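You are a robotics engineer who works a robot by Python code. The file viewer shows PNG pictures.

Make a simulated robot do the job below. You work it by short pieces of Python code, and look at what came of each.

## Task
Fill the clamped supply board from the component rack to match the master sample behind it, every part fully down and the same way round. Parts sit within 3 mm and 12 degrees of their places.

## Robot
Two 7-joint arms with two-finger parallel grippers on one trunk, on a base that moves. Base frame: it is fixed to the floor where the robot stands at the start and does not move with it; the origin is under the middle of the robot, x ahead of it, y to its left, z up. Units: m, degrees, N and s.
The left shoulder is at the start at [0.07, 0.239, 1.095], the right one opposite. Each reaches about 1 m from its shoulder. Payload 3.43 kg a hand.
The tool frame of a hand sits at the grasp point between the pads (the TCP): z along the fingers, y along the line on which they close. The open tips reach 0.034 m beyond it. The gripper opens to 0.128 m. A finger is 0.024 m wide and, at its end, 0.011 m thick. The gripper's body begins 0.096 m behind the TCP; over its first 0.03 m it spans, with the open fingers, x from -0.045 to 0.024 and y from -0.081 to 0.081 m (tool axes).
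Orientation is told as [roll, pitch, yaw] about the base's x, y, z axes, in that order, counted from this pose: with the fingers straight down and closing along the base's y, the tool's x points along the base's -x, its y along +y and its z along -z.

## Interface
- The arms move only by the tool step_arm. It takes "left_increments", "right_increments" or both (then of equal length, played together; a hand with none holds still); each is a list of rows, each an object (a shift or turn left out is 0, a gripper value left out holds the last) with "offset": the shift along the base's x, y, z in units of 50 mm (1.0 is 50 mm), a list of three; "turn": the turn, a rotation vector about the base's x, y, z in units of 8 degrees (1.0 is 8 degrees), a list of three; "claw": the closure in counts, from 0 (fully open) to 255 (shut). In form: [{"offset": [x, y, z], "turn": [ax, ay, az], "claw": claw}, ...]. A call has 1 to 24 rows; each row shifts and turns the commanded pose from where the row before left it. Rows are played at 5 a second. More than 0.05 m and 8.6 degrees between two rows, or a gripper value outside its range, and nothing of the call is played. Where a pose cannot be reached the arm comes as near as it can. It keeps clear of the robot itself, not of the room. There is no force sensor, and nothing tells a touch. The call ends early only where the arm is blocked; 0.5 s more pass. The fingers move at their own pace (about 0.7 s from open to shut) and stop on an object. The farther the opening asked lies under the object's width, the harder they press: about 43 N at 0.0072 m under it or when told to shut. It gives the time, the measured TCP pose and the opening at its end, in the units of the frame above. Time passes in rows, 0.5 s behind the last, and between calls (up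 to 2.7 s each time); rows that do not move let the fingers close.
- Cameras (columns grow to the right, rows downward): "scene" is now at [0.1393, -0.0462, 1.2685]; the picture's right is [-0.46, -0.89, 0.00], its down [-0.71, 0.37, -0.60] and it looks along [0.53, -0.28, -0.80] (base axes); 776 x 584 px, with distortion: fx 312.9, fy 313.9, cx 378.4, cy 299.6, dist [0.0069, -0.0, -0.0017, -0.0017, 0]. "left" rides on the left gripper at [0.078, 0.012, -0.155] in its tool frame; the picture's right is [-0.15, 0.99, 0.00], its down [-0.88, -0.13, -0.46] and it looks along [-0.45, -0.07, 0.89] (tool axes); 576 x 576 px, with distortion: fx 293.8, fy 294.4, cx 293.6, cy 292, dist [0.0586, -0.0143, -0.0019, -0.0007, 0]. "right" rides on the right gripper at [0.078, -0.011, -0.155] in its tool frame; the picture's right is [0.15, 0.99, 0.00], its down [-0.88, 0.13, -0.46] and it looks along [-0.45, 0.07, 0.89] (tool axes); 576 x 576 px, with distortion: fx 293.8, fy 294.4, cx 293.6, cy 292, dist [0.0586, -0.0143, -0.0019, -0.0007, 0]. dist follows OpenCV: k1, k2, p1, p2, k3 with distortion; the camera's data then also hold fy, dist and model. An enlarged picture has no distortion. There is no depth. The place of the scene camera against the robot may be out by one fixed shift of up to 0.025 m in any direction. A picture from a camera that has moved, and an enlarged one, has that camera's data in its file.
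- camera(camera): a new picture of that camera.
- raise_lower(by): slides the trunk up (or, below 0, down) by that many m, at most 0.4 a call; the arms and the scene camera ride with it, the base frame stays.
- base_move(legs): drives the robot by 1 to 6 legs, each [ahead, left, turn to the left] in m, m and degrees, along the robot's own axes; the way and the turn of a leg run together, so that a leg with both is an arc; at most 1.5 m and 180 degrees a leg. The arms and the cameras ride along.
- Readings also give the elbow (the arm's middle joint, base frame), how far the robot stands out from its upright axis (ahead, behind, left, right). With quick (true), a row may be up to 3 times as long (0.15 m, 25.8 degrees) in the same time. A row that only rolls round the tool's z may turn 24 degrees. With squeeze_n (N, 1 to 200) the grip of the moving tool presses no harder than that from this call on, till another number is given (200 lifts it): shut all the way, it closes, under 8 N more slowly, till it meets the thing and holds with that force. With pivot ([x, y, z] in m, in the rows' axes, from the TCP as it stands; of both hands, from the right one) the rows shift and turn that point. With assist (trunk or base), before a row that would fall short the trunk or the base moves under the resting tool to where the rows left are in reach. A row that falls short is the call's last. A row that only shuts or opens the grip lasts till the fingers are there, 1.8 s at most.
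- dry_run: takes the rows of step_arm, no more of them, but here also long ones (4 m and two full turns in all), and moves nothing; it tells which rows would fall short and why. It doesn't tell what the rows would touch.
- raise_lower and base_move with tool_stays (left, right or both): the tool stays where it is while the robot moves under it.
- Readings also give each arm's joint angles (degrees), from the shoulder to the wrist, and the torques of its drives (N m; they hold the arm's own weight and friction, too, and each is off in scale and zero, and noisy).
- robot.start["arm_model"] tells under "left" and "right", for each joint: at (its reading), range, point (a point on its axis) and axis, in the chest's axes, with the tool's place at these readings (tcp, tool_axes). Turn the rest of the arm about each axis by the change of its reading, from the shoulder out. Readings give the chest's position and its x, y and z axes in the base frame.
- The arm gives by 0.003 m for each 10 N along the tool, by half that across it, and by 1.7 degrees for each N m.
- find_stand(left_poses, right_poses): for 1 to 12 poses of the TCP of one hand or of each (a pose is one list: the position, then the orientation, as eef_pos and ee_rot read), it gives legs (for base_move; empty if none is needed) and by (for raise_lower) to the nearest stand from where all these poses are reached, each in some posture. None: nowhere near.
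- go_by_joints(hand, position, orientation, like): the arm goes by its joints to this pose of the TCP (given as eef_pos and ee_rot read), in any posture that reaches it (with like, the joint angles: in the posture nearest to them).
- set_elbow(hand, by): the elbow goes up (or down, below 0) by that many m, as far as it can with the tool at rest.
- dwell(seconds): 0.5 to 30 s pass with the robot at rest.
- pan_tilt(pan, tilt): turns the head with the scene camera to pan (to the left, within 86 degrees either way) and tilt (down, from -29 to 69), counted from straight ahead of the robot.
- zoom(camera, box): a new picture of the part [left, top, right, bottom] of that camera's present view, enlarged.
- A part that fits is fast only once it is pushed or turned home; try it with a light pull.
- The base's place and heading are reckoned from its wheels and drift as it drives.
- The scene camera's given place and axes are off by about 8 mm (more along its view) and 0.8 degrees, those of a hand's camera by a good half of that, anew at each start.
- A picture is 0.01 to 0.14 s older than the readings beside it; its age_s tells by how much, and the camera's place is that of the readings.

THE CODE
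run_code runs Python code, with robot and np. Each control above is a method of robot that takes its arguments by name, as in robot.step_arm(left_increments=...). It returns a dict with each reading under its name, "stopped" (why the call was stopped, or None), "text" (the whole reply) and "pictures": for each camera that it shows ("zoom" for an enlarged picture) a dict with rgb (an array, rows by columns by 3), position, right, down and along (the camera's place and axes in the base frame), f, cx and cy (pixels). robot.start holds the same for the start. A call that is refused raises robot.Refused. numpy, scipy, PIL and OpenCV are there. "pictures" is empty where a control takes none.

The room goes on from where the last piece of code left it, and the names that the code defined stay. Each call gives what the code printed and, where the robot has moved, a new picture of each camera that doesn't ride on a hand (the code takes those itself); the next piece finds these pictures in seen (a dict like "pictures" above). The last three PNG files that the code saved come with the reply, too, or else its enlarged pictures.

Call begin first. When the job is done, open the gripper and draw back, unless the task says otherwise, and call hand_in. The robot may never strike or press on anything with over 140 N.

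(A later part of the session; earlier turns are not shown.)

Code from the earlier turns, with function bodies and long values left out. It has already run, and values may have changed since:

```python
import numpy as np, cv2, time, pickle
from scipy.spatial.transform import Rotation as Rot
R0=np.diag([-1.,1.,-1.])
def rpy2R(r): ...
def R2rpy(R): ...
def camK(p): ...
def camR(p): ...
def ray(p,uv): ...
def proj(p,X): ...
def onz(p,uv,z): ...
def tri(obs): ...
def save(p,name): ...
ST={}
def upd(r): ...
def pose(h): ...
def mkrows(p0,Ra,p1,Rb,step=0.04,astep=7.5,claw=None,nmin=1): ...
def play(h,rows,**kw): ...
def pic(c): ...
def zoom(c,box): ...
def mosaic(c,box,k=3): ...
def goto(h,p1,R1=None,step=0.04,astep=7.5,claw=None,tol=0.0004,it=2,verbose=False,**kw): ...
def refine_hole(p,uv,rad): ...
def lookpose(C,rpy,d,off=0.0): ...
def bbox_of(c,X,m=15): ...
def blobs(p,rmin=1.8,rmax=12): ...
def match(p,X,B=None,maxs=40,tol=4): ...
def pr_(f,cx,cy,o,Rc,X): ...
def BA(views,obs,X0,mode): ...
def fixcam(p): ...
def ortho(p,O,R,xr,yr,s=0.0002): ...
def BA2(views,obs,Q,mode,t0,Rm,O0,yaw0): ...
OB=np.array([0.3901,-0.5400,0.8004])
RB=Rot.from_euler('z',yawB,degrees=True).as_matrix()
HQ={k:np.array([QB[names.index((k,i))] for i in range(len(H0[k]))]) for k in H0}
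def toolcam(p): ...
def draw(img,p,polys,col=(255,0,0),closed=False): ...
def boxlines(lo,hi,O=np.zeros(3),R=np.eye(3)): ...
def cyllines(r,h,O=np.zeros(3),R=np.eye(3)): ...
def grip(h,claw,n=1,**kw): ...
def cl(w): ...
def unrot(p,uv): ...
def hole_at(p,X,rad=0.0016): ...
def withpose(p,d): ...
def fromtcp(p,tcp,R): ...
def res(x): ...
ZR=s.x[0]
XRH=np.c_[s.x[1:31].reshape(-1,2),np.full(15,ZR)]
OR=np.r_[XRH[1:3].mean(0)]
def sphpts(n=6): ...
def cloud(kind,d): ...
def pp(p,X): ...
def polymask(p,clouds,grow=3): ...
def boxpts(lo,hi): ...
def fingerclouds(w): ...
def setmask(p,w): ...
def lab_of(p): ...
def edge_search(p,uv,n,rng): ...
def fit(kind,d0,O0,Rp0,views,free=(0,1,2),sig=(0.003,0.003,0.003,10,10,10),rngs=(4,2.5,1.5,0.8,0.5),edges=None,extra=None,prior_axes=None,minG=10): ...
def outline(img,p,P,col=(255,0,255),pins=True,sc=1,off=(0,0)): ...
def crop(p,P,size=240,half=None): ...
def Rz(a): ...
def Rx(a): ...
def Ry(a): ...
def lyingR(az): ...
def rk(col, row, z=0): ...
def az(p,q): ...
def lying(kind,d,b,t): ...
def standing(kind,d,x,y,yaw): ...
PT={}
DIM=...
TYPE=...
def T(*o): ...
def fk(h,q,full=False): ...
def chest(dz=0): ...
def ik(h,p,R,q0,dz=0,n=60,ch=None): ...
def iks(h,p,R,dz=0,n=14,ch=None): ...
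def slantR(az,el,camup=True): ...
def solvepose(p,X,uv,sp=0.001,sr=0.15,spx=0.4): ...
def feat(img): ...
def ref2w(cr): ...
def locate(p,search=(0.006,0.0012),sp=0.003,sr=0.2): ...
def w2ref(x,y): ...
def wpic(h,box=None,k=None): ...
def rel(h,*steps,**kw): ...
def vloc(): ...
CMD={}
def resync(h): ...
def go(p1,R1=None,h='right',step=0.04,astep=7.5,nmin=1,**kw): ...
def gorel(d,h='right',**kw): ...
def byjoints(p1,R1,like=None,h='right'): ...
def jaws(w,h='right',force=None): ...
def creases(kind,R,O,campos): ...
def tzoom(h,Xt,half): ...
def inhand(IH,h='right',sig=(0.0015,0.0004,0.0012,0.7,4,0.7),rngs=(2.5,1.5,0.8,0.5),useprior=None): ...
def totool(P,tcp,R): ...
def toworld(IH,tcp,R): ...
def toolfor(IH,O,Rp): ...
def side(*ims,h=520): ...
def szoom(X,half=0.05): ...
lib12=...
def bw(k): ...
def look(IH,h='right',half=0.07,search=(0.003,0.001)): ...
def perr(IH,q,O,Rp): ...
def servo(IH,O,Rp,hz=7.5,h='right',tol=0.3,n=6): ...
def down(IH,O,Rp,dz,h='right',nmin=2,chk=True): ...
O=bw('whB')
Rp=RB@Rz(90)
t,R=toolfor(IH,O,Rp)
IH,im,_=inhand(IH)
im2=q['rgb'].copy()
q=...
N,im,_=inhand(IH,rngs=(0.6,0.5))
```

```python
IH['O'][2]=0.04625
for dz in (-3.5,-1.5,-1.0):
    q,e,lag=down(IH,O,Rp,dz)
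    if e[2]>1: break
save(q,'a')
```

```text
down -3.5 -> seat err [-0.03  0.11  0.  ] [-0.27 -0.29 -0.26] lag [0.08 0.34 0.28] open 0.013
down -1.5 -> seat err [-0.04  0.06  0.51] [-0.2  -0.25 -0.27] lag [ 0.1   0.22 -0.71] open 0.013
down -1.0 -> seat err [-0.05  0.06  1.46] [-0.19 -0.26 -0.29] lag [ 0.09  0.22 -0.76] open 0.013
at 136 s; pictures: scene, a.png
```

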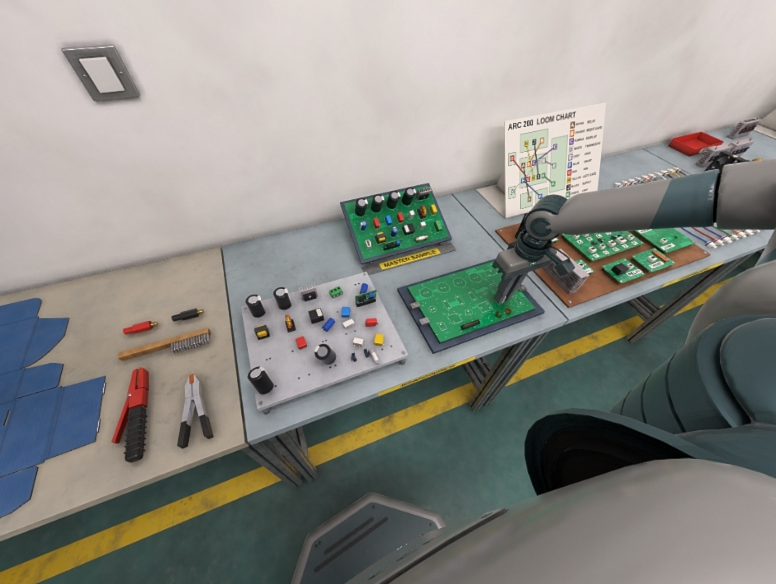

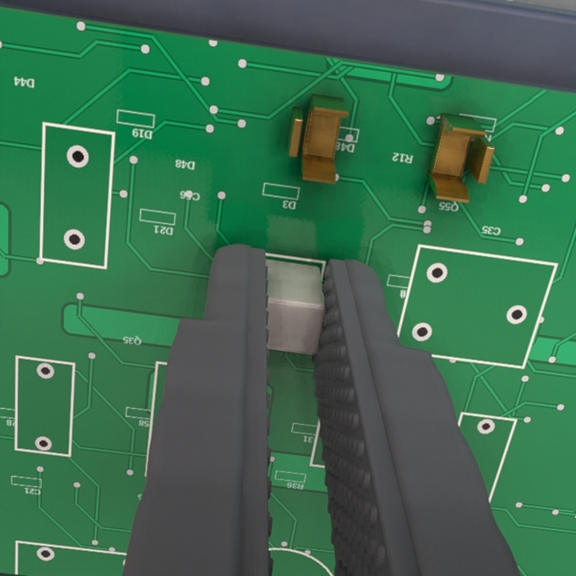

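```python
q,e,lag=down(IH,O,Rp,3); q,e,lag=down(IH,O,Rp,4)
q,e,lag=down(IH,O,Rp,-3.5)
print(jaws(0.022)); gorel([0,0,25],nmin=3); jaws(0.05); gorel([0,0,25])
def check(k,P,O,Rp,half=0.07):
    p=locate(tzoom('right',CMD['right'][1].T@(O+[0,0,0.01]-CMD['right'][0]),half)); setmask(p,ST['right_opening'])
    ed=creases(P['kind'],Rp,O,p['position']) if P['d'][3]<0.0015 else None
    F=fit(P['kind'],P['d'],O,Rp,[p],free=(),sig=(0.001,0.001,0.002,3,3,5),prior_axes=RB,rngs=(1.0,0.6,0.5),edges=ed)
    print(k,'on board: shift',(F['x'][:3]*1000).round(2),'turn',np.degrees(F['x'][3:6]).round(1),'med',round(F['med'],2))
    N=dict(P); N.update(O=O,R=Rp); N.pop('pins',None)
    return crop(p,N,500,half=max(P['d'][:3])*0.5+0.015),p
im,p=check('wh2',PT['wh2'],O,Rp)
PT['wh2'].update(O=O,R=Rp,done=True)
save(side(im,szoom(O+[0,0,0.01],0.03)),'a')
```

```text
down 3 -> seat err [ 0.03  0.06 -0.02] [-0.19 -0.29 -0.3 ] lag [0.15 0.21 0.76] open 0.013
down 4 -> seat err [ 0.04  0.06 -0.03] [-0.3  -0.29 -0.32] lag [0.16 0.31 4.75] open 0.013
down -3.5 -> seat err [ 0.05  0.1  -0.03] [-0.22 -0.19 -0.3 ] lag [0.25 0.28 1.25] open 0.013
0.0225
wh2 on board: shift [-0.89 -0.52  0.66] turn [-0.8  1.2 -0.2] med 0.09
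at 141 s; pictures: scene, a.png
```

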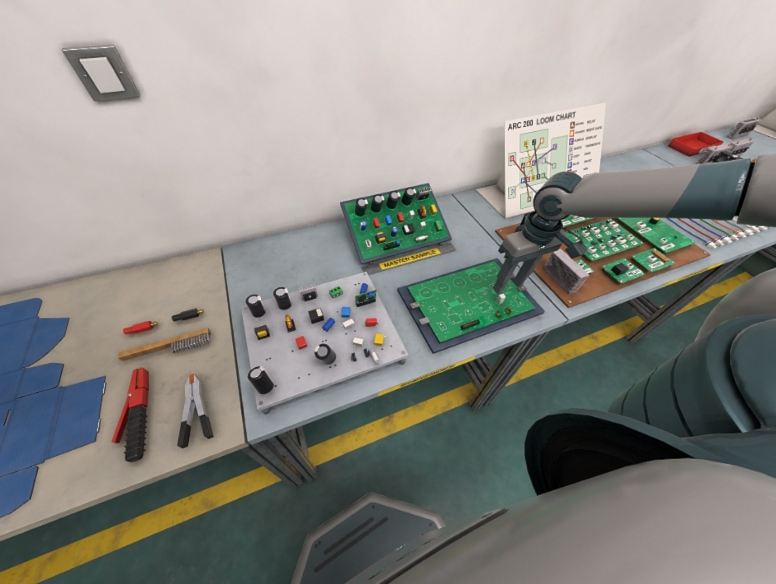

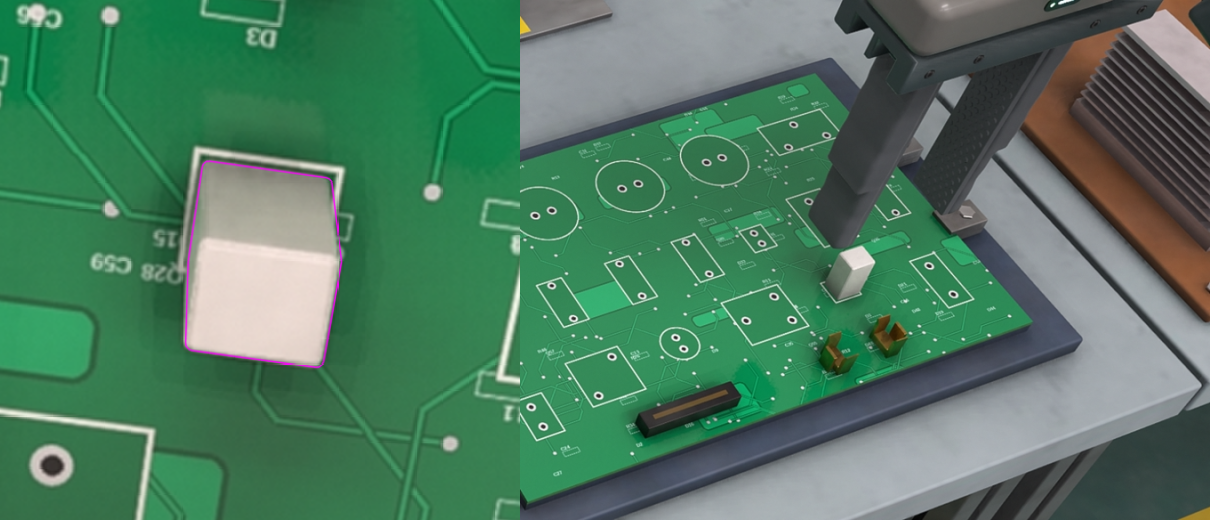

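```python
lib13=r'''
def gridbox(lo,hi,s):
    ax=[np.linspace(a,b,max(2,int(abs(b-a)/s)+2)) for a,b in zip(lo,hi)]
    G=np.stack(np.meshgrid(*ax,indexing='ij'),-1); m=np.zeros(G.shape[:3],bool); m[[0,-1]]=1; m[:,[0,-1]]=1; m[:,:,[0,-1]]=1
    return G[m]
def gripperpts(w):
    F=[]
    for s in (1,-1):
        F.append(gridbox((-0.012,s*w/2,-0.006),(0.012,s*(w/2+0.012),0.034),0.002))
        F.append(gridbox((-0.013,s*w/2,-0.096),(0.013,s*(w/2+0.022),-0.004),0.004))
    return {'finger':np.vstack(F),'body':np.vstack([gridbox((-0.045,-0.085,-0.18),(0.03,0.085,-0.096),0.008),gridbox((-0.05,-0.05,-0.29),(0.05,0.05,-0.18),0.01)]),
            'cam':gridbox((0.055,-0.045,-0.21),(0.125,0.015,-0.15),0.008)}
def sdist(P,X):
    L=(X-P['O'])@P['R']; d=P['d']; z=np.abs(L[:,2]-d[2]/2)-d[2]/2
    q=np.c_[np.abs(L[:,0])-d[0]/2,np.abs(L[:,1])-d[1]/2,z] if P['kind']=='box' else np.c_[np.hypot(L[:,0],L[:,1])-d[0]/2,z]
    return np.linalg.norm(np.maximum(q,0),axis=1)+np.minimum(q.max(1),0)
def clear(tcp,R,w,skip=(),n=4,lift=(0,)):
    out=[]
    for g,pts in gripperpts(w).items():
        X=np.vstack([tcp+pts@R.T+[0,0,l] for l in lift])
        for k,P in list(PT.items())+list(FIX.items()):
            if k not in skip: out.append((round(float(sdist(P,X).min())*1000,1),g,k))
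    return sorted(out)[:n]
def bx(O,d,R=None): return dict(kind='box',d=np.array(list(d)+[0.3])/1000,O=np.array(O,float),R=RB if R is None else R)
def slantgrasp(P,el=45,camup=True,Ah=0.019,m=0.001):
    zp=P['R'][:,2].copy(); zp[2]=0; zp/=np.linalg.norm(zp); a=np.degrees(np.arctan2(zp[1],zp[0])); R=slantR(a,el,camup)
    A=P['O']+zp*Ah; A[2]=ZR+m; s,c=np.sin(np.radians(el)),np.cos(np.radians(el))
    return A+0.012*(-s*zp+[0,0,c])-R[:,2]*0.034,R
def posture(t,R,up=0.12,h='right',n=12):
    S=iks(h,t,R,n=n); out=[]
    for q,m,el in S:
        q2,e2,m2,el2=ik(h,t+[0,0,up],R,q)
        if e2<0.002: out.append((min(m,m2),q2,q,el))
    cur=np.array(ST[h+'_joint angles'])
    return sorted(out,key=lambda o:-(min(o[0],25)-0.04*np.abs(o[1]-cur)[:6].sum()))
'''
open('lib13.py','w').write(lib13); exec(lib13)
def rw(x,y,z=0): return OR+RB@np.array([x,y,z])/1000
def bwm(x,y,z=0): return OB+RB@np.array([x,y,z])/1000
PT['hs']=bx(rw(140.4,0),(20,40,37)); PT['trafo']=bx(rw(70.2,130.4),(26,28,26)); PT['tor']=bx(rw(70.2,65.2),(34,20,30)); PT['card']=bx(rw(68,-130.4),(10,55,42)); PT['fuse']=bx(rw(-85,-95),(39,11,10.5))
PT['relay'].update(d=np.array(DIM['relay'])/1000,O=rw(70.2,0),R=RB@Rz(-90))
FIX={'rack':bx(rw(35,0,-30),(280,340,30)),'board':bx(bwm(4.5,-5,-5),(190,291,5)),'table':bx(bwm(200,200,-40),(700,1500,22)),
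'clampL':bx(bwm(9,145),(72,24,9)),'clampR':bx(bwm(9,-156),(72,24,9)),'slot':bx(bwm(-77,46.5),(10,54,8)),'clips':bx(bwm(-77,-56),(15,42,16)),
'rslot':bx(rw(70.2,-130.4),(10,54,8)),'rclips':bx(rw(-70.2,-65.2),(15,42,16)),
'fan':bx([0.46,-0.84,0.79],(70,100,90)),'nhs':bx([0.31,-0.82,0.79],(110,110,55)),'master':bx(bwm(320,-5,-18),(230,330,190))}
# stripe of bcB and latch of conn: set the part frames
PT['bcB']['R']=PT['bcB']['R']@Rz(180)
PT['conn']['d']=np.array(DIM['conn'])/1000
SEAT={'red1':('redL',180),'blu':('blu',180),'bcB':('bc2',0),'bcA':('bc1',90),'wh1':('whA',0),'yel':('yel',0),'conn':('conn',0),'term':('term',180)}
for k,(sk,yw) in SEAT.items():
    P=PT[k]; Ah={'film':0.019,'bc':0.024,'wh':0.021,'conn':0.0185,'term':0.019}[TYPE[k]]
    t,R=slantgrasp(P,45,k!='term',Ah); w=P['d'][0]+0.008
    print(k,'pick',clear(t,R,w,skip=(k,'rack'),n=3),[round(o[0]) for o in posture(t,R)[:2]])
    ih=totool(P,t,R); t2,R2=toolfor(ih,bw(sk),RB@Rz(yw))
    print('   place from az',round(np.degrees(np.arctan2(-R2[1,2],-R2[0,2]))),clear(t2,R2,w,skip=(k,),n=3),[round(o[0]) for o in posture(t2,R2)[:2]])
```

```text
red1 pick [(8.4, 'finger', 'CC'), (8.6, 'finger', 'relay'), (13.3, 'finger', 'tor')] [31, 28]
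   place from az -99 [(2.0, 'finger', 'board'), (20.0, 'finger', 'table'), (43.2, 'cam', 'clampR')] [29, 36]
blu pick [(-5.0, 'finger', 'card'), (-4.2, 'finger', 'wh1'), (4.9, 'finger', 'rslot')] [26, 26]
   place from az -99 [(2.0, 'finger', 'board'), (20.0, 'finger', 'table'), (30.6, 'cam', 'fan')] [28, 33]
bcB pick [(-5.0, 'finger', 'card'), (5.3, 'finger', 'rslot'), (27.2, 'finger', 'term')] [18, 13]
   place from az -99 [(7.0, 'finger', 'board'), (9.4, 'finger', 'slot'), (25.0, 'finger', 'table')] [22, 36]
bcA pick [(-3.3, 'finger', 'relay'), (2.5, 'finger', 'wh1'), (12.7, 'finger', 'blu')] [37, 42]
   place from az 171 [(-2.0, 'finger', 'clampL'), (7.0, 'finger', 'board'), (25.0, 'finger', 'table')] [4, 4]
wh1 pick [(-2.9, 'finger', 'blu'), (1.0, 'finger', 'card'), (2.3, 'finger', 'red2')] [39, 39]
   place from az 81 [(4.0, 'finger', 'board'), (17.5, 'finger', 'wh2'), (22.0, 'finger', 'table')] [10, 5]
yel pick [(-2.3, 'finger', 'fuse'), (1.4, 'finger', 'red2'), (2.0, 'finger', 'rclips')] [16]
   place from az 81 [(2.0, 'finger', 'board'), (10.6, 'finger', 'wh2'), (14.4, 'finger', 'clampR')] [13, 12]
conn pick [(7.7, 'finger', 'yel'), (8.2, 'finger', 'rclips'), (9.1, 'finger', 'red2')] [31, 28]
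   place from az 80 [(1.8, 'finger', 'board'), (2.8, 'finger', 'clampL'), (16.8, 'cam', 'rclips')] []
term pick [(6.1, 'finger', 'card'), (15.0, 'finger', 'hs'), (15.4, 'finger', 'bcB')] [18, 18]
   place from az -99 [(2.0, 'finger', 'board'), (2.7, 'finger', 'clampR'), (20.0, 'finger', 'table')] [26, 22]
at 141 s; pictures: none, as the robot has not moved
```

```python
RH=[x for x in XRH]+[rw(0,130.4+3.75),rw(0,130.4-3.75)]
lib14=r'''
def locrack(p):
    X=[];U=[]
    for x in RH:
        if (x-p['position'])@p['along']<0.05: continue
        u=pp(p,x[None])[0]; H,W=p['rgb'].shape[:2]
        if not(0<u[0]<W and 0<u[1]<H) or ('mask' in p and p['mask'][int(u[1]),int(u[0])]): continue
        c=hole_at(p,x)
        if c is not None: X.append(x);U.append(c)
    if len(X)<2: print('rack: few holes',len(X)); p['inl']=0; return p
    q=solvepose(p,np.array(X),np.array(U),sp=0.0007,sr=0.1,spx=0.3)
    print('rack fix: holes',len(X),q['inl'],'err',round(q['err'],2),'shift',((q['tcp']-p['tcp'])*1000).round(2)); return q
def rackview(P,h='right',half=0.08):
    t,R=CMD[h]; p=tzoom(h,R.T@(P['O']-t),half); setmask(p,ST[h+'_opening']); return locrack(p)
def approach(k,t,R,w,up=0.14,like=None,stop=0.022,h='right'):
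    """to just above the grasp pose"""
    if CMD[h][0][2]<0.99: go([CMD[h][0][0],CMD[h][0][1],0.99],h=h)
    hi=np.array([t[0],t[1],1.0])
    if like is None:
        ps=posture(t,R,up=1.0-t[2],h=h); like=ps[0][1]; print('margin',round(ps[0][0]),like.round())
    byjoints(hi+[0,0,0.03],R,like,h); jaws(w,h)
    rows=mkrows(hi+[0,0,0.03],R,t,R); tx=robot.dry_run(**{h+'_increments':rows})['text']
    if 'every row is in reach' not in tx: raise RuntimeError(tx)
    go(t+[0,0,stop],h=h); upd(robot.dwell(seconds=0.5))
    p=rackview(PT[k],h); print('lag',((p['tcp']-CMD[h][0])*1000).round(2),ST[h+'_joint angles']); return p
def descend(k,t,p,h='right',stop=0.022):
    bias=p['tcp']-CMD[h][0]
    go(t-bias*0.8+[0,0,0.004],h=h,nmin=3); go(t-bias*0.8,h=h,nmin=2)
    p=rackview(PT[k],h); print('at grasp, err',((p['tcp']-t)*1000).round(2)); return p
def take(k,p,force=25,h='right',lift=(8,40)):
    IH=totool(PT[k],p['tcp'],p['R'])
    r=grip(h,255,squeeze_n=force); r=upd(robot.dwell(seconds=0.5)); print('opening',r[h+'_opening'])
    gorel([0,0,lift[0]],h,nmin=4); gorel([0,0,lift[1]],h,nmin=3); print('opening',ST[h+'_opening'],'O',(IH['O']*1000).round(2))
    return IH
'''
open('lib14.py','w').write(lib14); exec(lib14)
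k='red1'; P=PT[k]; t,R=slantgrasp(P,45,True,0.019)
p=approach(k,t,R,0.036)
save(side(crop(p,P,520,0.04),szoom(P['O']+[0,0,0.02])),'a')
```

```text
margin 29 [ 77.  52. -92. 113. 103. -42. 143.]
byjoints err [ 0.3  0.1 -0.4] [78.0, 53.1, -89.8, 114.9, 103.0, -44.4, 145.7]
rack fix: holes 4 4 err 0.19 shift [ 0.26 -0.77  0.3 ]
lag [ 1.36 -1.05 -0.81] [63.2, 48.8, -91.8, 104.4, 98.6, -36.1, 134.0]
at 149 s; pictures: scene, a.png
```

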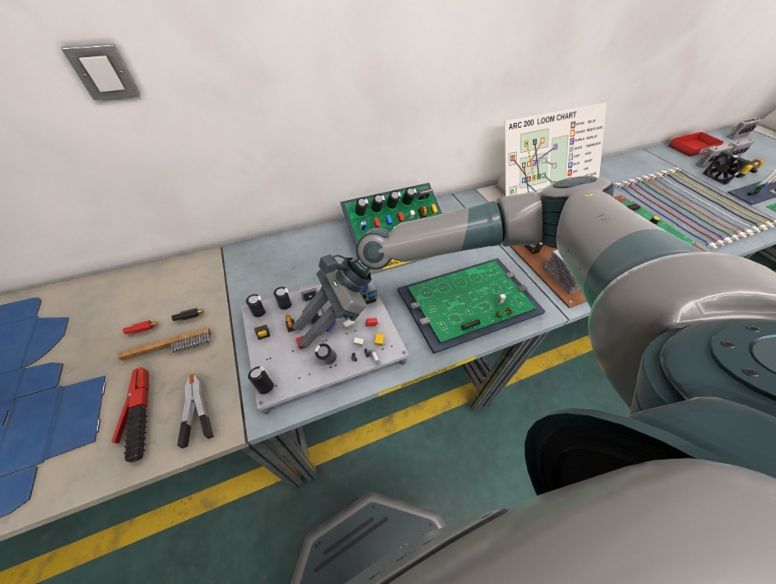

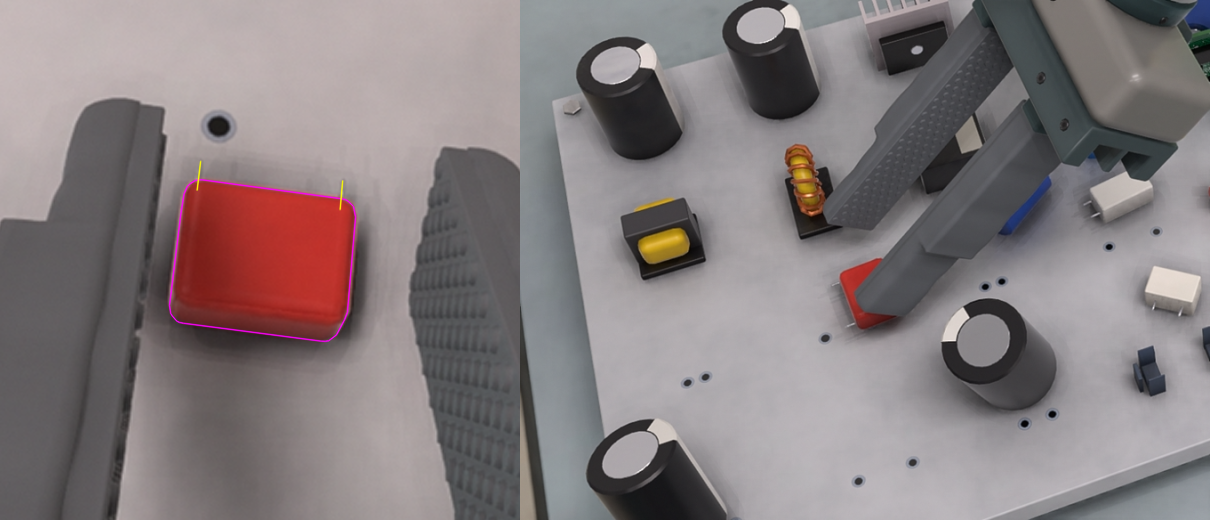

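```python
p=descend(k,t,p); im0=crop(p,P,520,0.03)
IH=take(k,p,force=30)
IH0=IH
IH,im,_=inhand(IH,sig=(0.0006,0.0008,0.0006,0.7,3,0.7),rngs=(1.5,0.8,0.5))
save(side(im0,im),'a')
```

```text
rack fix: holes 5 5 err 0.14 shift [ 1.51 -0.78  0.44]
at grasp, err [-0.44  0.22  0.49]
opening 0.0261
opening 0.0261 O [ 4.66  0.39 43.98]
in hand: O [ 5.13 -0.07 44.23] shift [ 0.46 -0.46  0.25] turn [-0.23 -0.59  0.57] med 0.02 130
at 155 s; pictures: scene, a.png
```

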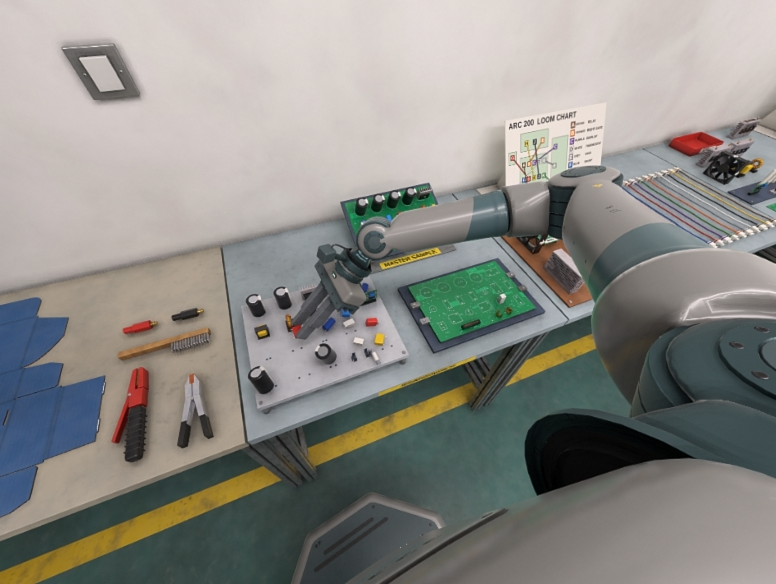

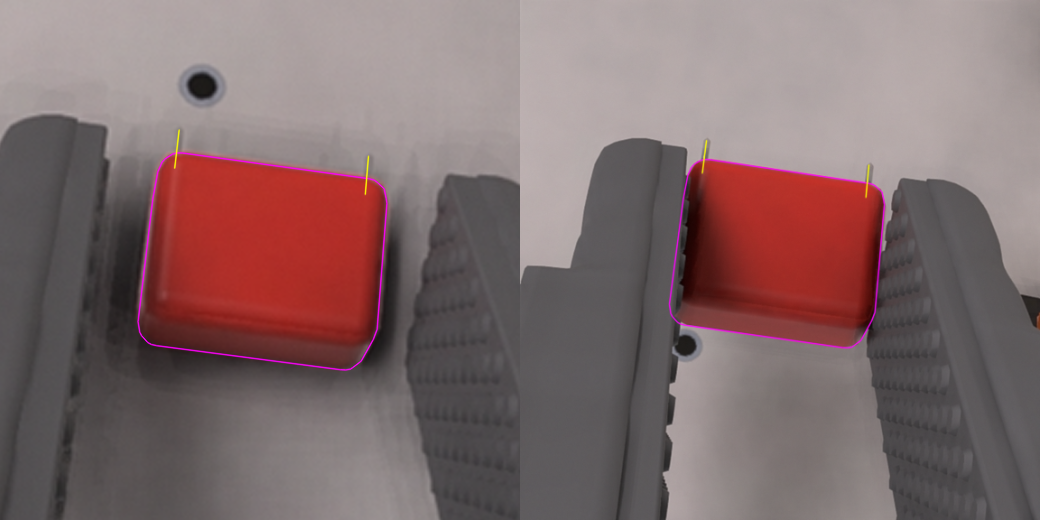

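```python
lib15=r'''
def carry(IH,O,Rp,h='right',like=None,stop=0.03,zhi=1.02):
    t,R=toolfor(IH,O,Rp)
    go([CMD[h][0][0],CMD[h][0][1],zhi],h=h)
    if like is None:
        ps=posture(t,R,up=zhi-t[2],h=h); like=ps[0][1]; print('margin',round(ps[0][0]),like.round())
    hi=np.array([t[0],t[1],zhi]); byjoints(hi,R,like,h)
    tx=robot.dry_run(**{h+'_increments':mkrows(hi,R,t-[0,0,0.004],R)})['text']
    if 'every row is in reach' not in tx: raise RuntimeError(tx)
    go(t+[0,0,stop],h=h); print('opening',ST[h+'_opening'],ST[h+'_joint angles'])
def seatview(IH,O,Rp,h='right',half=0.03,size=576):
    q=look(IH,h); W=toworld(IH,q['tcp'],q['R'])
    z=tzoom(h,IH['O'],half); z=fromtcp(z,q['tcp'],q['R']); im=z['rgb'].copy(); outline(im,z,W)
    return im
'''
open('lib15.py','w').write(lib15); exec(lib15)
O=bw('redL'); Rp=RB@Rz(180)
carry(IH,O,Rp)
N,im,_=inhand(IH,sig=(0.0006,0.0008,0.0006,0.7,3,0.7),rngs=(1.0,0.6,0.5))
q=look(IH); print(q['inl'],q['err'],perr(IH,q,O,Rp),(q['tcp']-q['rtcp'])*1000)
save(side(im,q),'a')
```

```text
margin 34 [ 30.  84. -42.  91. 130. -72. -88.]
byjoints err [0.8 0.7 1. ] [35.3, 85.6, -46.3, 92.4, 131.2, -71.9, -87.5]
opening 0.0261 [25.9, 75.2, -49.4, 81.1, 128.6, -65.0, -100.4]
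in hand: O [ 5.16 -0.15 44.19] shift [ 0.03 -0.08 -0.04] turn [ 0.01 -0.45  0.01] med 0.02 132
97 0.14965621742665255 (array([ 0.6838, -0.9112, 30.9366]), array([ 0.1485,  0.0382, -0.1757])) [-1.0386 -0.5034  0.2651]
at 164 s; pictures: scene, a.png
```

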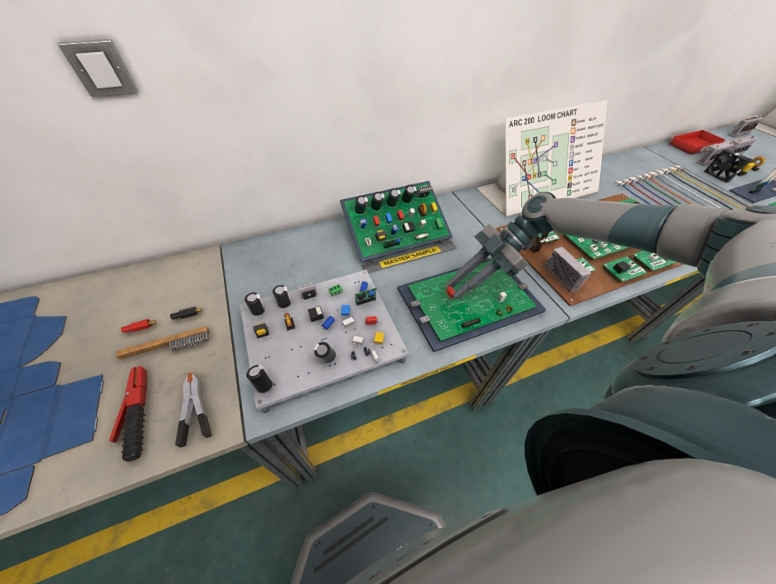

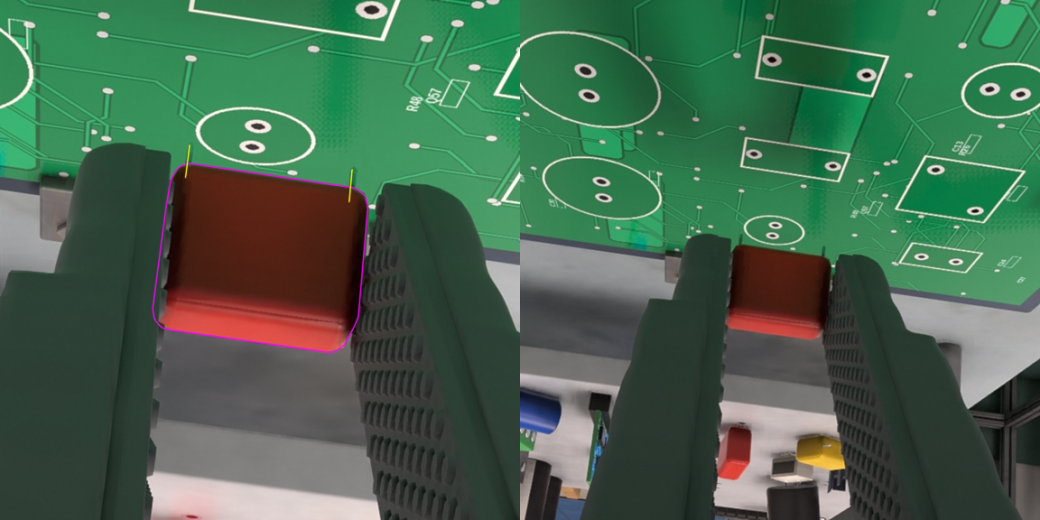

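```python
lib16=r'''
def insert(IH,O,Rp,h='right',press=2.5,maxlag=2.2):
    """lower until it bottoms; True if the base is on the board"""
    for i in range(9):
        q,e,lag=down(IH,O,Rp,2.0,h)
        if i==0: lag0=min(lag[2],insert.bias)
        l=lag[2]-insert.bias
        if e[2]>1.2 and l>maxlag: print('BLOCKED at',e[2].round(2)); return False,q
        if e[2]<=1.2 and l>press: return True,q
    return False,q
def align(IH,O,Rp,h='right',hz=7.5,tol=0.35):
    q=look(IH,h); t,R=toolfor(IH,O+[0,0,0.012],Rp); b=q['tcp']-CMD[h][0]
    go(t-b,(q['R']@CMD[h][1].T).T@R,h,nmin=3)
    q=servo(IH,O,Rp,hz,h,tol); insert.bias=(q['tcp']-CMD[h][0])[2]*1000; return q
def release(IH,O,Rp,w,h='right',up=35):
    q=look(IH,h,search=(0.0025,)); lag=(q['tcp']-CMD[h][0])[2]*1000-insert.bias
    gorel([0,0,max(0,lag-0.3)],h,nmin=2); print('open',jaws(w,h)); gorel([0,0,10],h,nmin=2); gorel([0,0,up-10],h,nmin=2)
def result(k,O,Rp,h='right',half=0.07):
    t,R=CMD[h]; p=locate(tzoom(h,R.T@(O+[0,0,0.01]-t),half)); PT[k].update(O=O.copy(),R=Rp.copy(),done=True); N=dict(PT[k]); N.pop('pins',None)
    return crop(p,N,520,half=max(N['d'][:3])*0.5+0.015)
'''
open('lib16.py','w').write(lib16); exec(lib16)
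IH=N
q=align(IH,O,Rp); im=seatview(IH,O,Rp)
ok,q=insert(IH,O,Rp); print(ok)
save(side(im,seatview(IH,O,Rp)),'a')
```

```text
servo [-0.63  0.43 12.2 ] [ 0.17  0.24 -0.18] 88
servo [0.37 0.68 7.93] [ 0.02 -0.13  0.32] 88
servo [0.3  0.16 7.66] [-0.41  0.11 -0.19] 87
servo [-0.48 -0.01  7.58] [0.09 0.01 0.33] 89
servo [0.1  0.32 7.33] [ 0.1   0.08 -0.17] 88
down 2.0 -> seat err [0.17 0.07 4.73] [ 0.13  0.08 -0.16] lag [0.63 0.   0.69] open 0.0261
down 2.0 -> seat err [-0.36  0.54  2.89] [ 0.28  0.01 -0.24] lag [0.02 0.37 0.78] open 0.0261
down 2.0 -> seat err [-0.37  0.5   1.02] [ 0.33 -0.01 -0.24] lag [0.01 0.3  0.88] open 0.0261
down 2.0 -> seat err [-0.37  0.49  0.2 ] [ 0.38 -0.03 -0.23] lag [-0.01  0.26  2.04] open 0.0261
down 2.0 -> seat err [-0.34  0.48  0.16] [ 0.54 -0.31 -0.24] lag [-0.17  0.15  3.92] open 0.0261
True
at 174 s; pictures: scene, a.png
```

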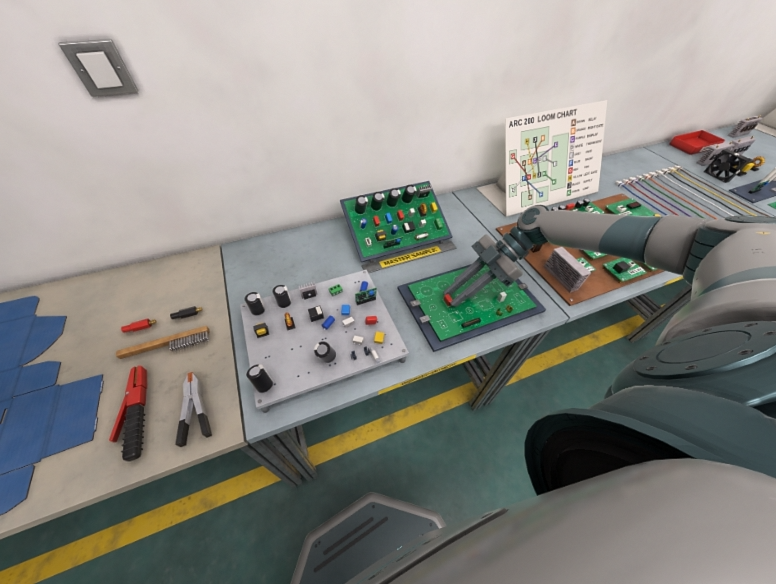

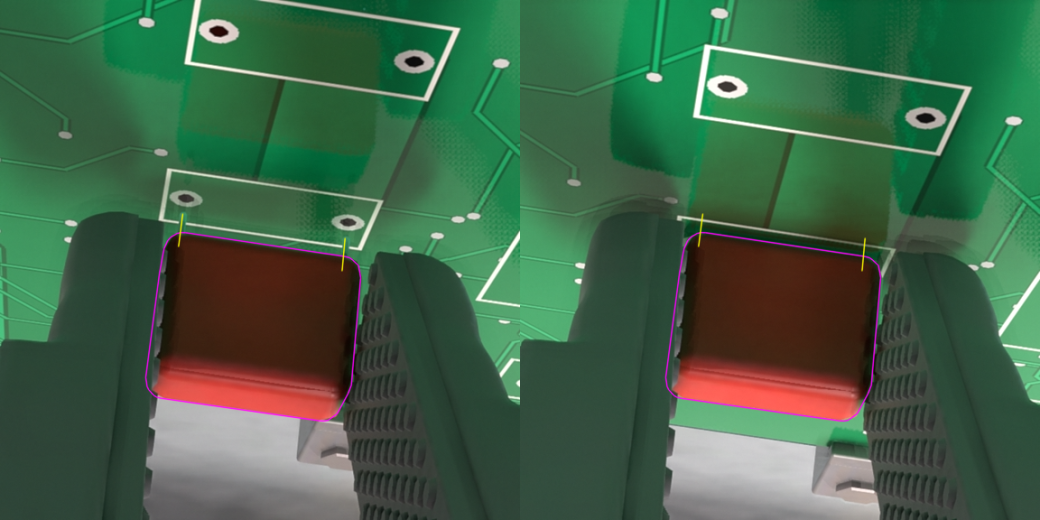

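```python
release(IH,O,Rp,0.036)
im=result(k,O,Rp); save(side(im,szoom(O+[0,0,0.01],0.03)),'a')
RH+= [rw(0,65.2-11.25)]
for k2 in ['blu','bcB','bcA','wh1','yel','term']:
    P=PT[k2]
    for Ah in ({'film':[0.019],'bc':[0.022,0.028,0.032],'wh':[0.021,0.026],'term':[0.019]}[TYPE[k2]]):
      for el in (45,55):
        t,R=slantgrasp(P,el,True,Ah); print(k2,Ah,el,clear(t,R,P['d'][0]+0.006,skip=(k2,'rack','card','rslot'),n=3))
```

```text
open 0.0361
blu 0.019 45 [(-3.9, 'finger', 'wh1'), (13.3, 'finger', 'red2'), (16.1, 'finger', 'bcA')]
blu 0.019 55 [(-3.2, 'finger', 'wh1'), (12.6, 'finger', 'bcA'), (21.3, 'finger', 'red2')]
bcB 0.022 45 [(27.7, 'finger', 'term'), (31.1, 'finger', 'blu'), (44.4, 'finger', 'table')]
bcB 0.022 55 [(27.7, 'finger', 'term'), (38.9, 'finger', 'blu'), (44.4, 'finger', 'table')]
bcB 0.028 45 [(26.9, 'finger', 'blu'), (28.2, 'finger', 'term'), (42.4, 'finger', 'red2')]
bcB 0.028 55 [(28.2, 'finger', 'term'), (34.0, 'finger', 'blu'), (44.4, 'finger', 'table')]
bcB 0.032 45 [(24.0, 'finger', 'blu'), (28.2, 'finger', 'term'), (39.6, 'finger', 'red2')]
bcB 0.032 55 [(28.2, 'finger', 'term'), (30.8, 'finger', 'blu'), (44.4, 'finger', 'table')]
bcA 0.022 45 [(-2.3, 'finger', 'relay'), (4.2, 'finger', 'wh1'), (14.0, 'finger', 'blu')]
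bcA 0.022 55 [(-2.5, 'finger', 'relay'), (6.4, 'finger', 'wh1'), (19.0, 'finger', 'blu')]
bcA 0.028 45 [(-2.5, 'finger', 'relay'), (3.2, 'finger', 'wh1'), (9.8, 'finger', 'blu')]
bcA 0.028 55 [(-2.5, 'finger', 'relay'), (3.3, 'finger', 'wh1'), (14.1, 'finger', 'blu')]
bcA 0.032 45 [(-2.5, 'finger', 'relay'), (3.2, 'finger', 'wh1'), (7.0, 'finger', 'blu')]
bcA 0.032 55 [(-2.5, 'finger', 'relay'), (3.2, 'finger', 'wh1'), (10.8, 'finger', 'blu')]
wh1 0.021 45 [(-2.4, 'finger', 'blu'), (2.3, 'finger', 'red2'), (18.0, 'finger', 'bcA')]
wh1 0.021 55 [(-2.2, 'finger', 'blu'), (7.8, 'finger', 'red2'), (14.7, 'finger', 'bcA')]
wh1 0.026 45 [(-2.4, 'finger', 'blu'), (0.4, 'finger', 'red2'), (22.9, 'finger', 'bcA')]
wh1 0.026 55 [(-2.4, 'finger', 'blu'), (5.8, 'finger', 'red2'), (19.7, 'finger', 'bcA')]
yel 0.019 45 [(-1.5, 'finger', 'fuse'), (2.3, 'finger', 'red2'), (3.0, 'finger', 'rclips')]
yel 0.019 55 [(-1.5, 'finger', 'fuse'), (3.1, 'finger', 'rclips'), (5.5, 'finger', 'red2')]
term 0.019 45 [(16.0, 'finger', 'hs'), (16.1, 'finger', 'bcB'), (19.0, 'finger', 'relay')]
term 0.019 55 [(15.5, 'finger', 'hs'), (20.7, 'finger', 'bcB'), (21.3, 'finger', 'relay')]
at 177 s; pictures: scene, a.png
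```

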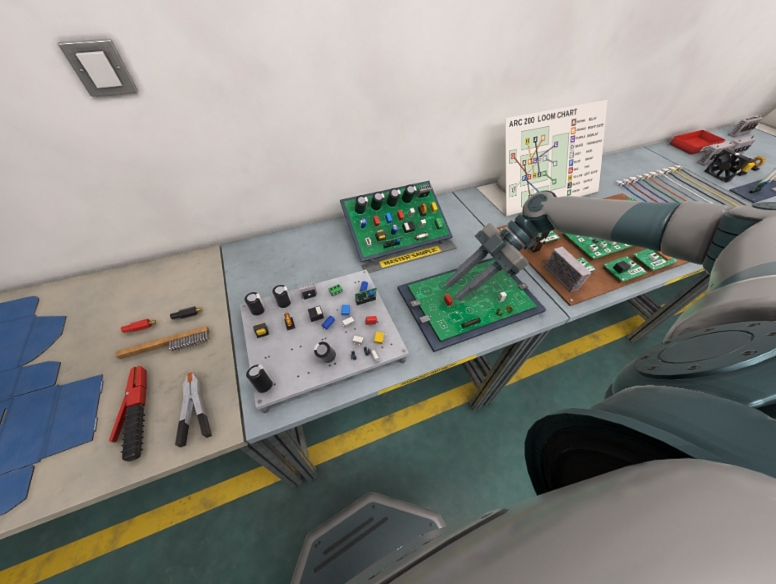

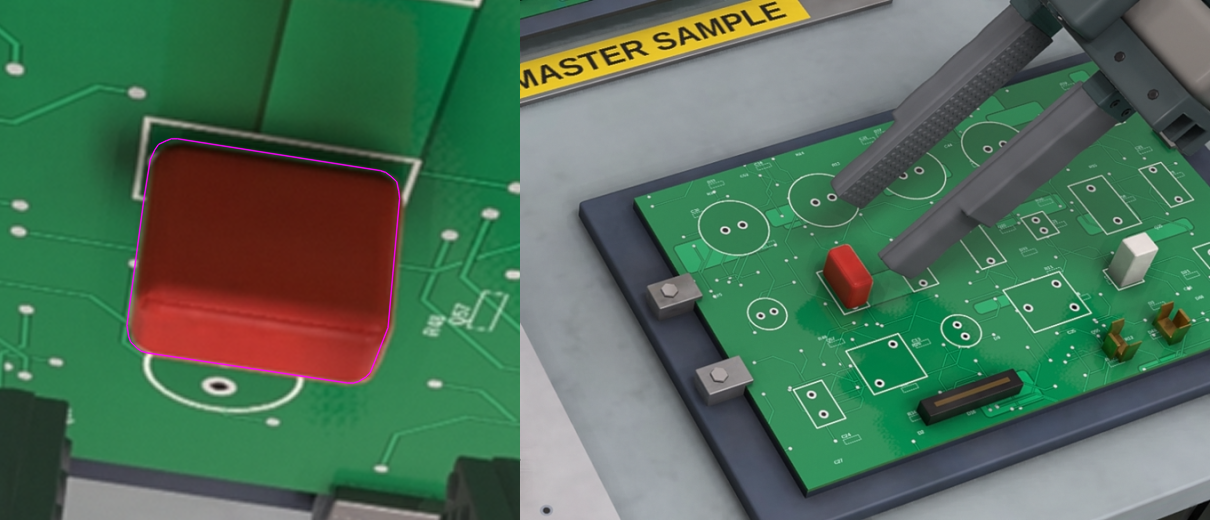

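```python
def opt(k,sk,yw,el,up,Ah,skip=(),dz=0,P=None,O=None):
    P=P or PT[k]; t,R=slantgrasp(P,el,up,Ah); w=P['d'][0]+0.007
    ih=totool(P,t,R); t2,R2=toolfor(ih,bw(sk) if O is None else O,RB@Rz(yw))
    m1=[round(o[1]) for o in iks('right',t,R,dz,n=8)[:1]]; m2=[round(o[1]) for o in iks('right',t2,R2,dz,n=8)[:1]]
    print(k,sk,yw,'el',el,up,'dz',dz,'pick',m1,clear(t,R,w,skip=(k,'rack')+skip,n=1),'place az',round(np.degrees(np.arctan2(-R2[1,2],-R2[0,2]))),m2,clear(t2,R2,w,skip=(k,'board')+skip,n=2))
for dz in (0,0.12):
    for el in (45,35):
        for up in (True,False):
            opt('bcA','bc1',90,el,up,0.028 if el==45 else 0.026,('relay',),dz)
            opt('conn','conn',0,el,up,0.0185 if el==45 else 0.0155,(),dz)
opt('wh1','whA',180,45,False,0.021,('blu',)); opt('wh1','whA',0,45,True,0.021,('blu',),0.12);opt('yel','yel',0,45,True,0.019,('fuse',),0.12)
```

```text
bcA bc1 90 el 45 True dz 0 pick [38] [(2.8, 'finger', 'wh1')] place az 171 [15] [(2.0, 'finger', 'clampL'), (12.3, 'finger', 'red1')]
conn conn 0 el 45 True dz 0 pick [32] [(8.2, 'finger', 'yel')] place az 80 [0] [(2.8, 'finger', 'clampL'), (16.8, 'cam', 'rclips')]
bcA bc1 90 el 45 False dz 0 pick [36] [(2.8, 'finger', 'wh1')] place az 171 [15] [(2.0, 'finger', 'clampL'), (12.3, 'finger', 'red1')]
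conn conn 0 el 45 False dz 0 pick [32] [(8.2, 'finger', 'yel')] place az 80 [16] [(2.8, 'finger', 'clampL'), (19.8, 'finger', 'table')]
bcA bc1 90 el 35 True dz 0 pick [32] [(2.8, 'finger', 'wh1')] place az 171 [16] [(3.2, 'finger', 'clampL'), (12.3, 'finger', 'red1')]
conn conn 0 el 35 True dz 0 pick [26] [(3.7, 'finger', 'red2')] place az 80 [5] [(2.7, 'finger', 'clampL'), (20.1, 'finger', 'table')]
bcA bc1 90 el 35 False dz 0 pick [31] [(2.8, 'finger', 'wh1')] place az 171 [16] [(3.2, 'finger', 'clampL'), (12.3, 'finger', 'red1')]
conn conn 0 el 35 False dz 0 pick [26] [(3.7, 'finger', 'red2')] place az 80 [20] [(2.7, 'finger', 'clampL'), (20.1, 'finger', 'table')]
bcA bc1 90 el 45 True dz 0.12 pick [39] [(2.8, 'finger', 'wh1')] place az 171 [32] [(2.0, 'finger', 'clampL'), (12.3, 'finger', 'red1')]
conn conn 0 el 45 True dz 0.12 pick [34] [(8.2, 'finger', 'yel')] place az 80 [16] [(2.8, 'finger', 'clampL'), (16.8, 'cam', 'rclips')]
bcA bc1 90 el 45 False dz 0.12 pick [37] [(2.8, 'finger', 'wh1')] place az 171 [32] [(2.0, 'finger', 'clampL'), (12.3, 'finger', 'red1')]
conn conn 0 el 45 False dz 0.12 pick [33] [(8.2, 'finger', 'yel')] place az 80 [19] [(2.8, 'finger', 'clampL'), (19.8, 'finger', 'table')]
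bcA bc1 90 el 35 True dz 0.12 pick [29] [(2.8, 'finger', 'wh1')] place az 171 [32] [(3.2, 'finger', 'clampL'), (12.3, 'finger', 'red1')]
conn conn 0 el 35 True dz 0.12 pick [26] [(3.7, 'finger', 'red2')] place az 80 [15] [(2.7, 'finger', 'clampL'), (20.1, 'finger', 'table')]
bcA bc1 90 el 35 False dz 0.12 pick [28] [(2.8, 'finger', 'wh1')] place az 171 [32] [(3.2, 'finger', 'clampL'), (12.3, 'finger', 'red1')]
conn conn 0 el 35 False dz 0.12 pick [25] [(3.7, 'finger', 'red2')] place az 80 [23] [(2.7, 'finger', 'clampL'), (20.1, 'finger', 'table')]
wh1 whA 180 el 45 False dz 0 pick [48] [(1.5, 'finger', 'card')] place az -99 [27] [(13.1, 'finger', 'wh2'), (22.0, 'finger', 'table')]
wh1 whA 0 el 45 True dz 0.12 pick [64] [(1.5, 'finger', 'card')] place az 81 [27] [(17.9, 'finger', 'wh2'), (22.0, 'finger', 'table')]
yel yel 0 el 45 True dz 0.12 pick [19] [(1.9, 'finger', 'red2')] place az 81 [31] [(10.6, 'finger', 'wh2'), (14.4, 'finger', 'clampR')]
at 177 s; pictures: none, as the robot has not moved
```

```python
lib17=r'''
def vgrasp(P,yaw,htip,off=(0,0)):
    """tool along the part's axis; yaw: turn from the board axes"""
    R=RB@Rz(yaw)@R0; z=P['R'][:,2]
    ax=np.cross([0,0,1],z); n=np.linalg.norm(ax)
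    if n>1e-6: R=Rot.from_rotvec(ax/n*np.arcsin(n)).as_matrix()@R
    return P['O']+z*(htip+0.034)+RB@np.array([off[0],off[1],0]),R
'''
open('lib17.py','w').write(lib17); exec(lib17)
go([CMD['right'][0][0],CMD['right'][0][1],0.98])
z0=ST['right_eef_pos'][2]; r=upd(robot.raise_lower(by=0.1)); print(r['right_eef_pos'],r['chest position']); resync('right')
k='relay'; P=PT[k]
for yw in (-90,0,90):
    t,R=vgrasp(P,yw,0.008); w=(0.0265 if yw else 0.032)+0.008
    ih=totool(P,t,R); t2,R2=toolfor(ih,bwm(-37.7,-24.36),RB@Rz(90))
    print(yw,clear(t,R,w,skip=(k,'rack'),n=2),[round(o[0]) for o in posture(t,R)[:1]],clear(t2,R2,w,skip=(k,'board'),n=2),[round(o[0]) for o in posture(t2,R2)[:1]])
```

```text
[0.4015, -0.5007, 1.0792] [-0.0756, -0.0001, 1.3943]
-90 [(1.1, 'finger', 'bcA'), (22.8, 'finger', 'hs')] [12] [(2.5, 'finger', 'clips'), (26.0, 'finger', 'table')] [38]
0 [(6.4, 'finger', 'bcA'), (20.7, 'finger', 'tor')] [37] [(7.1, 'finger', 'wh2'), (19.8, 'finger', 'clips')] [24]
90 [(1.1, 'finger', 'bcA'), (22.8, 'finger', 'hs')] [38] [(2.5, 'finger', 'clips'), (26.0, 'finger', 'table')] [38]
at 180 s; pictures: scene
```

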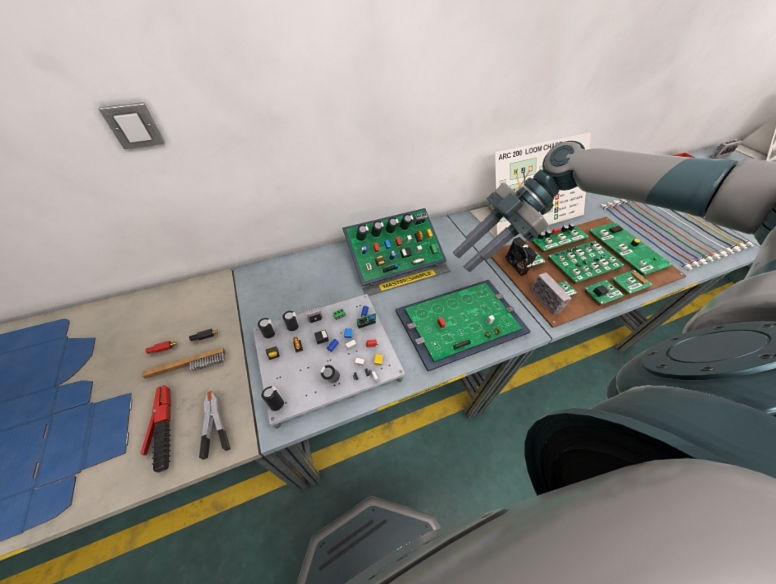

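```python
t,R=vgrasp(P,0,0.008)
p=approach(k,t,R,0.040,stop=0.018); im0=crop(p,P,400,0.04)
p=descend(k,t,p); im1=crop(p,P,400,0.04)
IH=take(k,p,force=25)
N,im,_=inhand(IH,sig=(0.0005,0.0008,0.0005,0.5,1.5,0.7),rngs=(1.2,0.7,0.5))
gorel([0,0,25]); p=rackview(P)
o=ortho(p,rw(70.2,0),RB,(-0.025,0.025),(-0.025,0.025),0.0001)
B=blobs({'rgb':o},8,25); print((25-B[:,::-1]*0.1).round(2))
save(side(im0,im1,im,o,h=380),'a')
```

```text
margin 37 [ 78.  32. -97.  97.  78. -78.  75.]
byjoints err [-0.1 -0.3  0.3] [79.9, 33.0, -95.2, 99.5, 79.9, -80.7, 76.3]
rack: few holes 1
lag [ 0.67 -1.31  0.64] [69.2, 28.9, -100.1, 88.1, 71.3, -70.0, 72.9]
rack: few holes 1
at grasp, err [-0.02  0.86 -0.27]
opening 0.0312
opening 0.0312 O [-0.26 -0.74 41.73]
in hand: O [ 0.03 -0.23 42.05] shift [0.29 0.52 0.32] turn [0.   1.56 0.05] med 0.01 269
rack fix: holes 2 1 err 2.5 shift [ 0.66 -0.04 -0.13]
[[  0.05 -10.96]
 [ -8.03  11.1 ]]
at 194 s; pictures: scene, a.png
```

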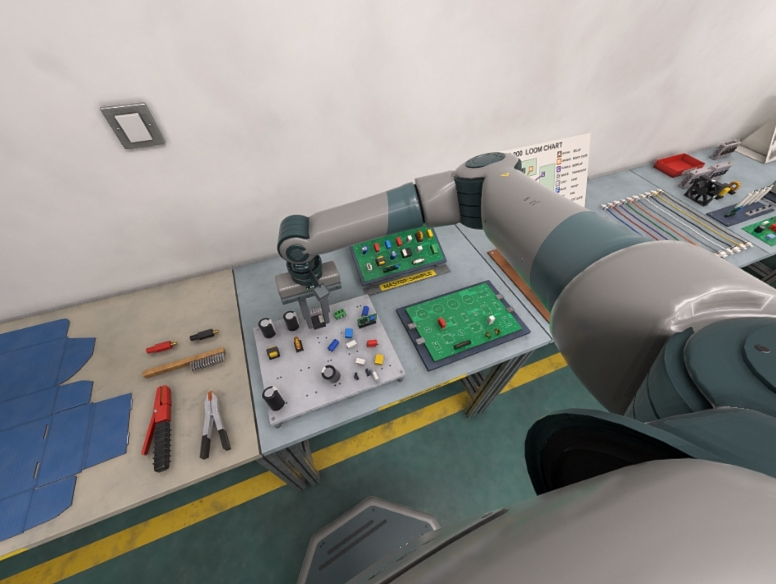

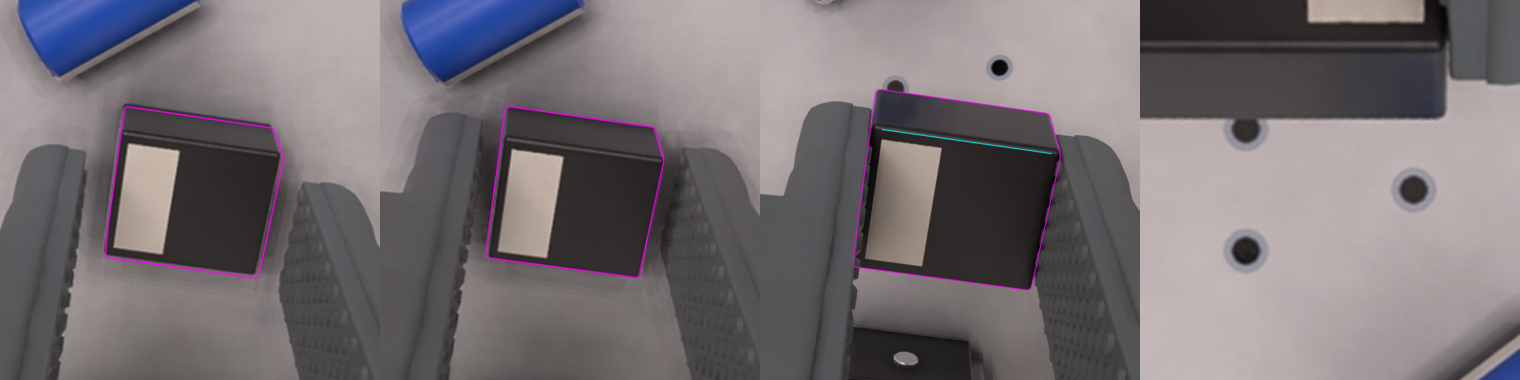

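```python
RH+=[rw(70.2,-11),rw(70.2-8,11),rw(70.2+8,11)]
IH=dict(N,R=IH['R'])
O=bwm(-37.68,-24.36); Rp=RB@Rz(90); print((HQ['relay']*1000).round(2))
carry(IH,O,Rp)
N,im,_=inhand(IH,sig=(0.0005,0.0008,0.0005,0.5,1.5,0.7),rngs=(0.8,0.5))
q=align(IH,O,Rp); im=seatview(IH,O,Rp)
ok,q=insert(IH,O,Rp); print(ok)
save(side(im,seatview(IH,O,Rp)),'a')
```

```text
[[-45.7  -35.39   0.  ]
 [-29.71 -35.39   0.  ]
 [-37.71 -13.39   0.  ]]
margin 25 [  56.   86.  -76.  109.   81.  -71. -147.]
byjoints err [-0.   0.5  0.5] [54.4, 86.1, -75.0, 110.0, 80.6, -71.4, -146.2]
opening 0.0312 [43.1, 76.5, -80.2, 97.6, 72.8, -56.0, -145.9]
in hand: O [ 0.03 -0.2  42.06] shift [-0.01  0.03  0.02] turn [-0.01  1.69  0.04] med 0.02 201
servo [ 0.12 -0.39 12.41] [-0.03 -0.17  0.02] 78
servo [ 0.42 -0.38  6.9 ] [ 0.   -0.2   0.03] 75
servo [0.36 0.32 7.38] [0.17 0.38 0.04] 74
servo [0.09 0.42 7.36] [ 0.04 -0.03  0.05] 75
servo [-0.63  0.34  8.05] [ 0.04 -0.03  0.03] 75
servo [-0.38  0.16  8.33] [ 0.05 -0.01  0.05] 75
down 2.0 -> seat err [-0.3   0.21  5.72] [ 0.04 -0.02  0.04] lag [-0.73 -0.99  0.06] open 0.0312
down 2.0 -> seat err [-0.28  0.06  4.23] [ 0.03 -0.03  0.04] lag [-0.71 -1.13  0.57] open 0.0312
down 2.0 -> seat err [-0.17 -0.28  2.07] [ 0.01 -0.03  0.03] lag [-0.6  -1.45  0.42] open 0.0312
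down 2.0 -> seat err [0.15 0.11 0.29] [ 0.02 -0.01  0.03] lag [-0.27 -1.07  0.64] open 0.0312
down 2.0 -> seat err [ 0.09  0.04 -0.61] [ 0.06 -0.01  0.04] lag [-0.33 -1.17  1.73] open 0.0312
down 2.0 -> seat err [ 0.09  0.04 -0.62] [ 0.06 -0.01  0.04] lag [-0.33 -1.17  3.73] open 0.0312
True
at 215 s; pictures: scene, a.png
```

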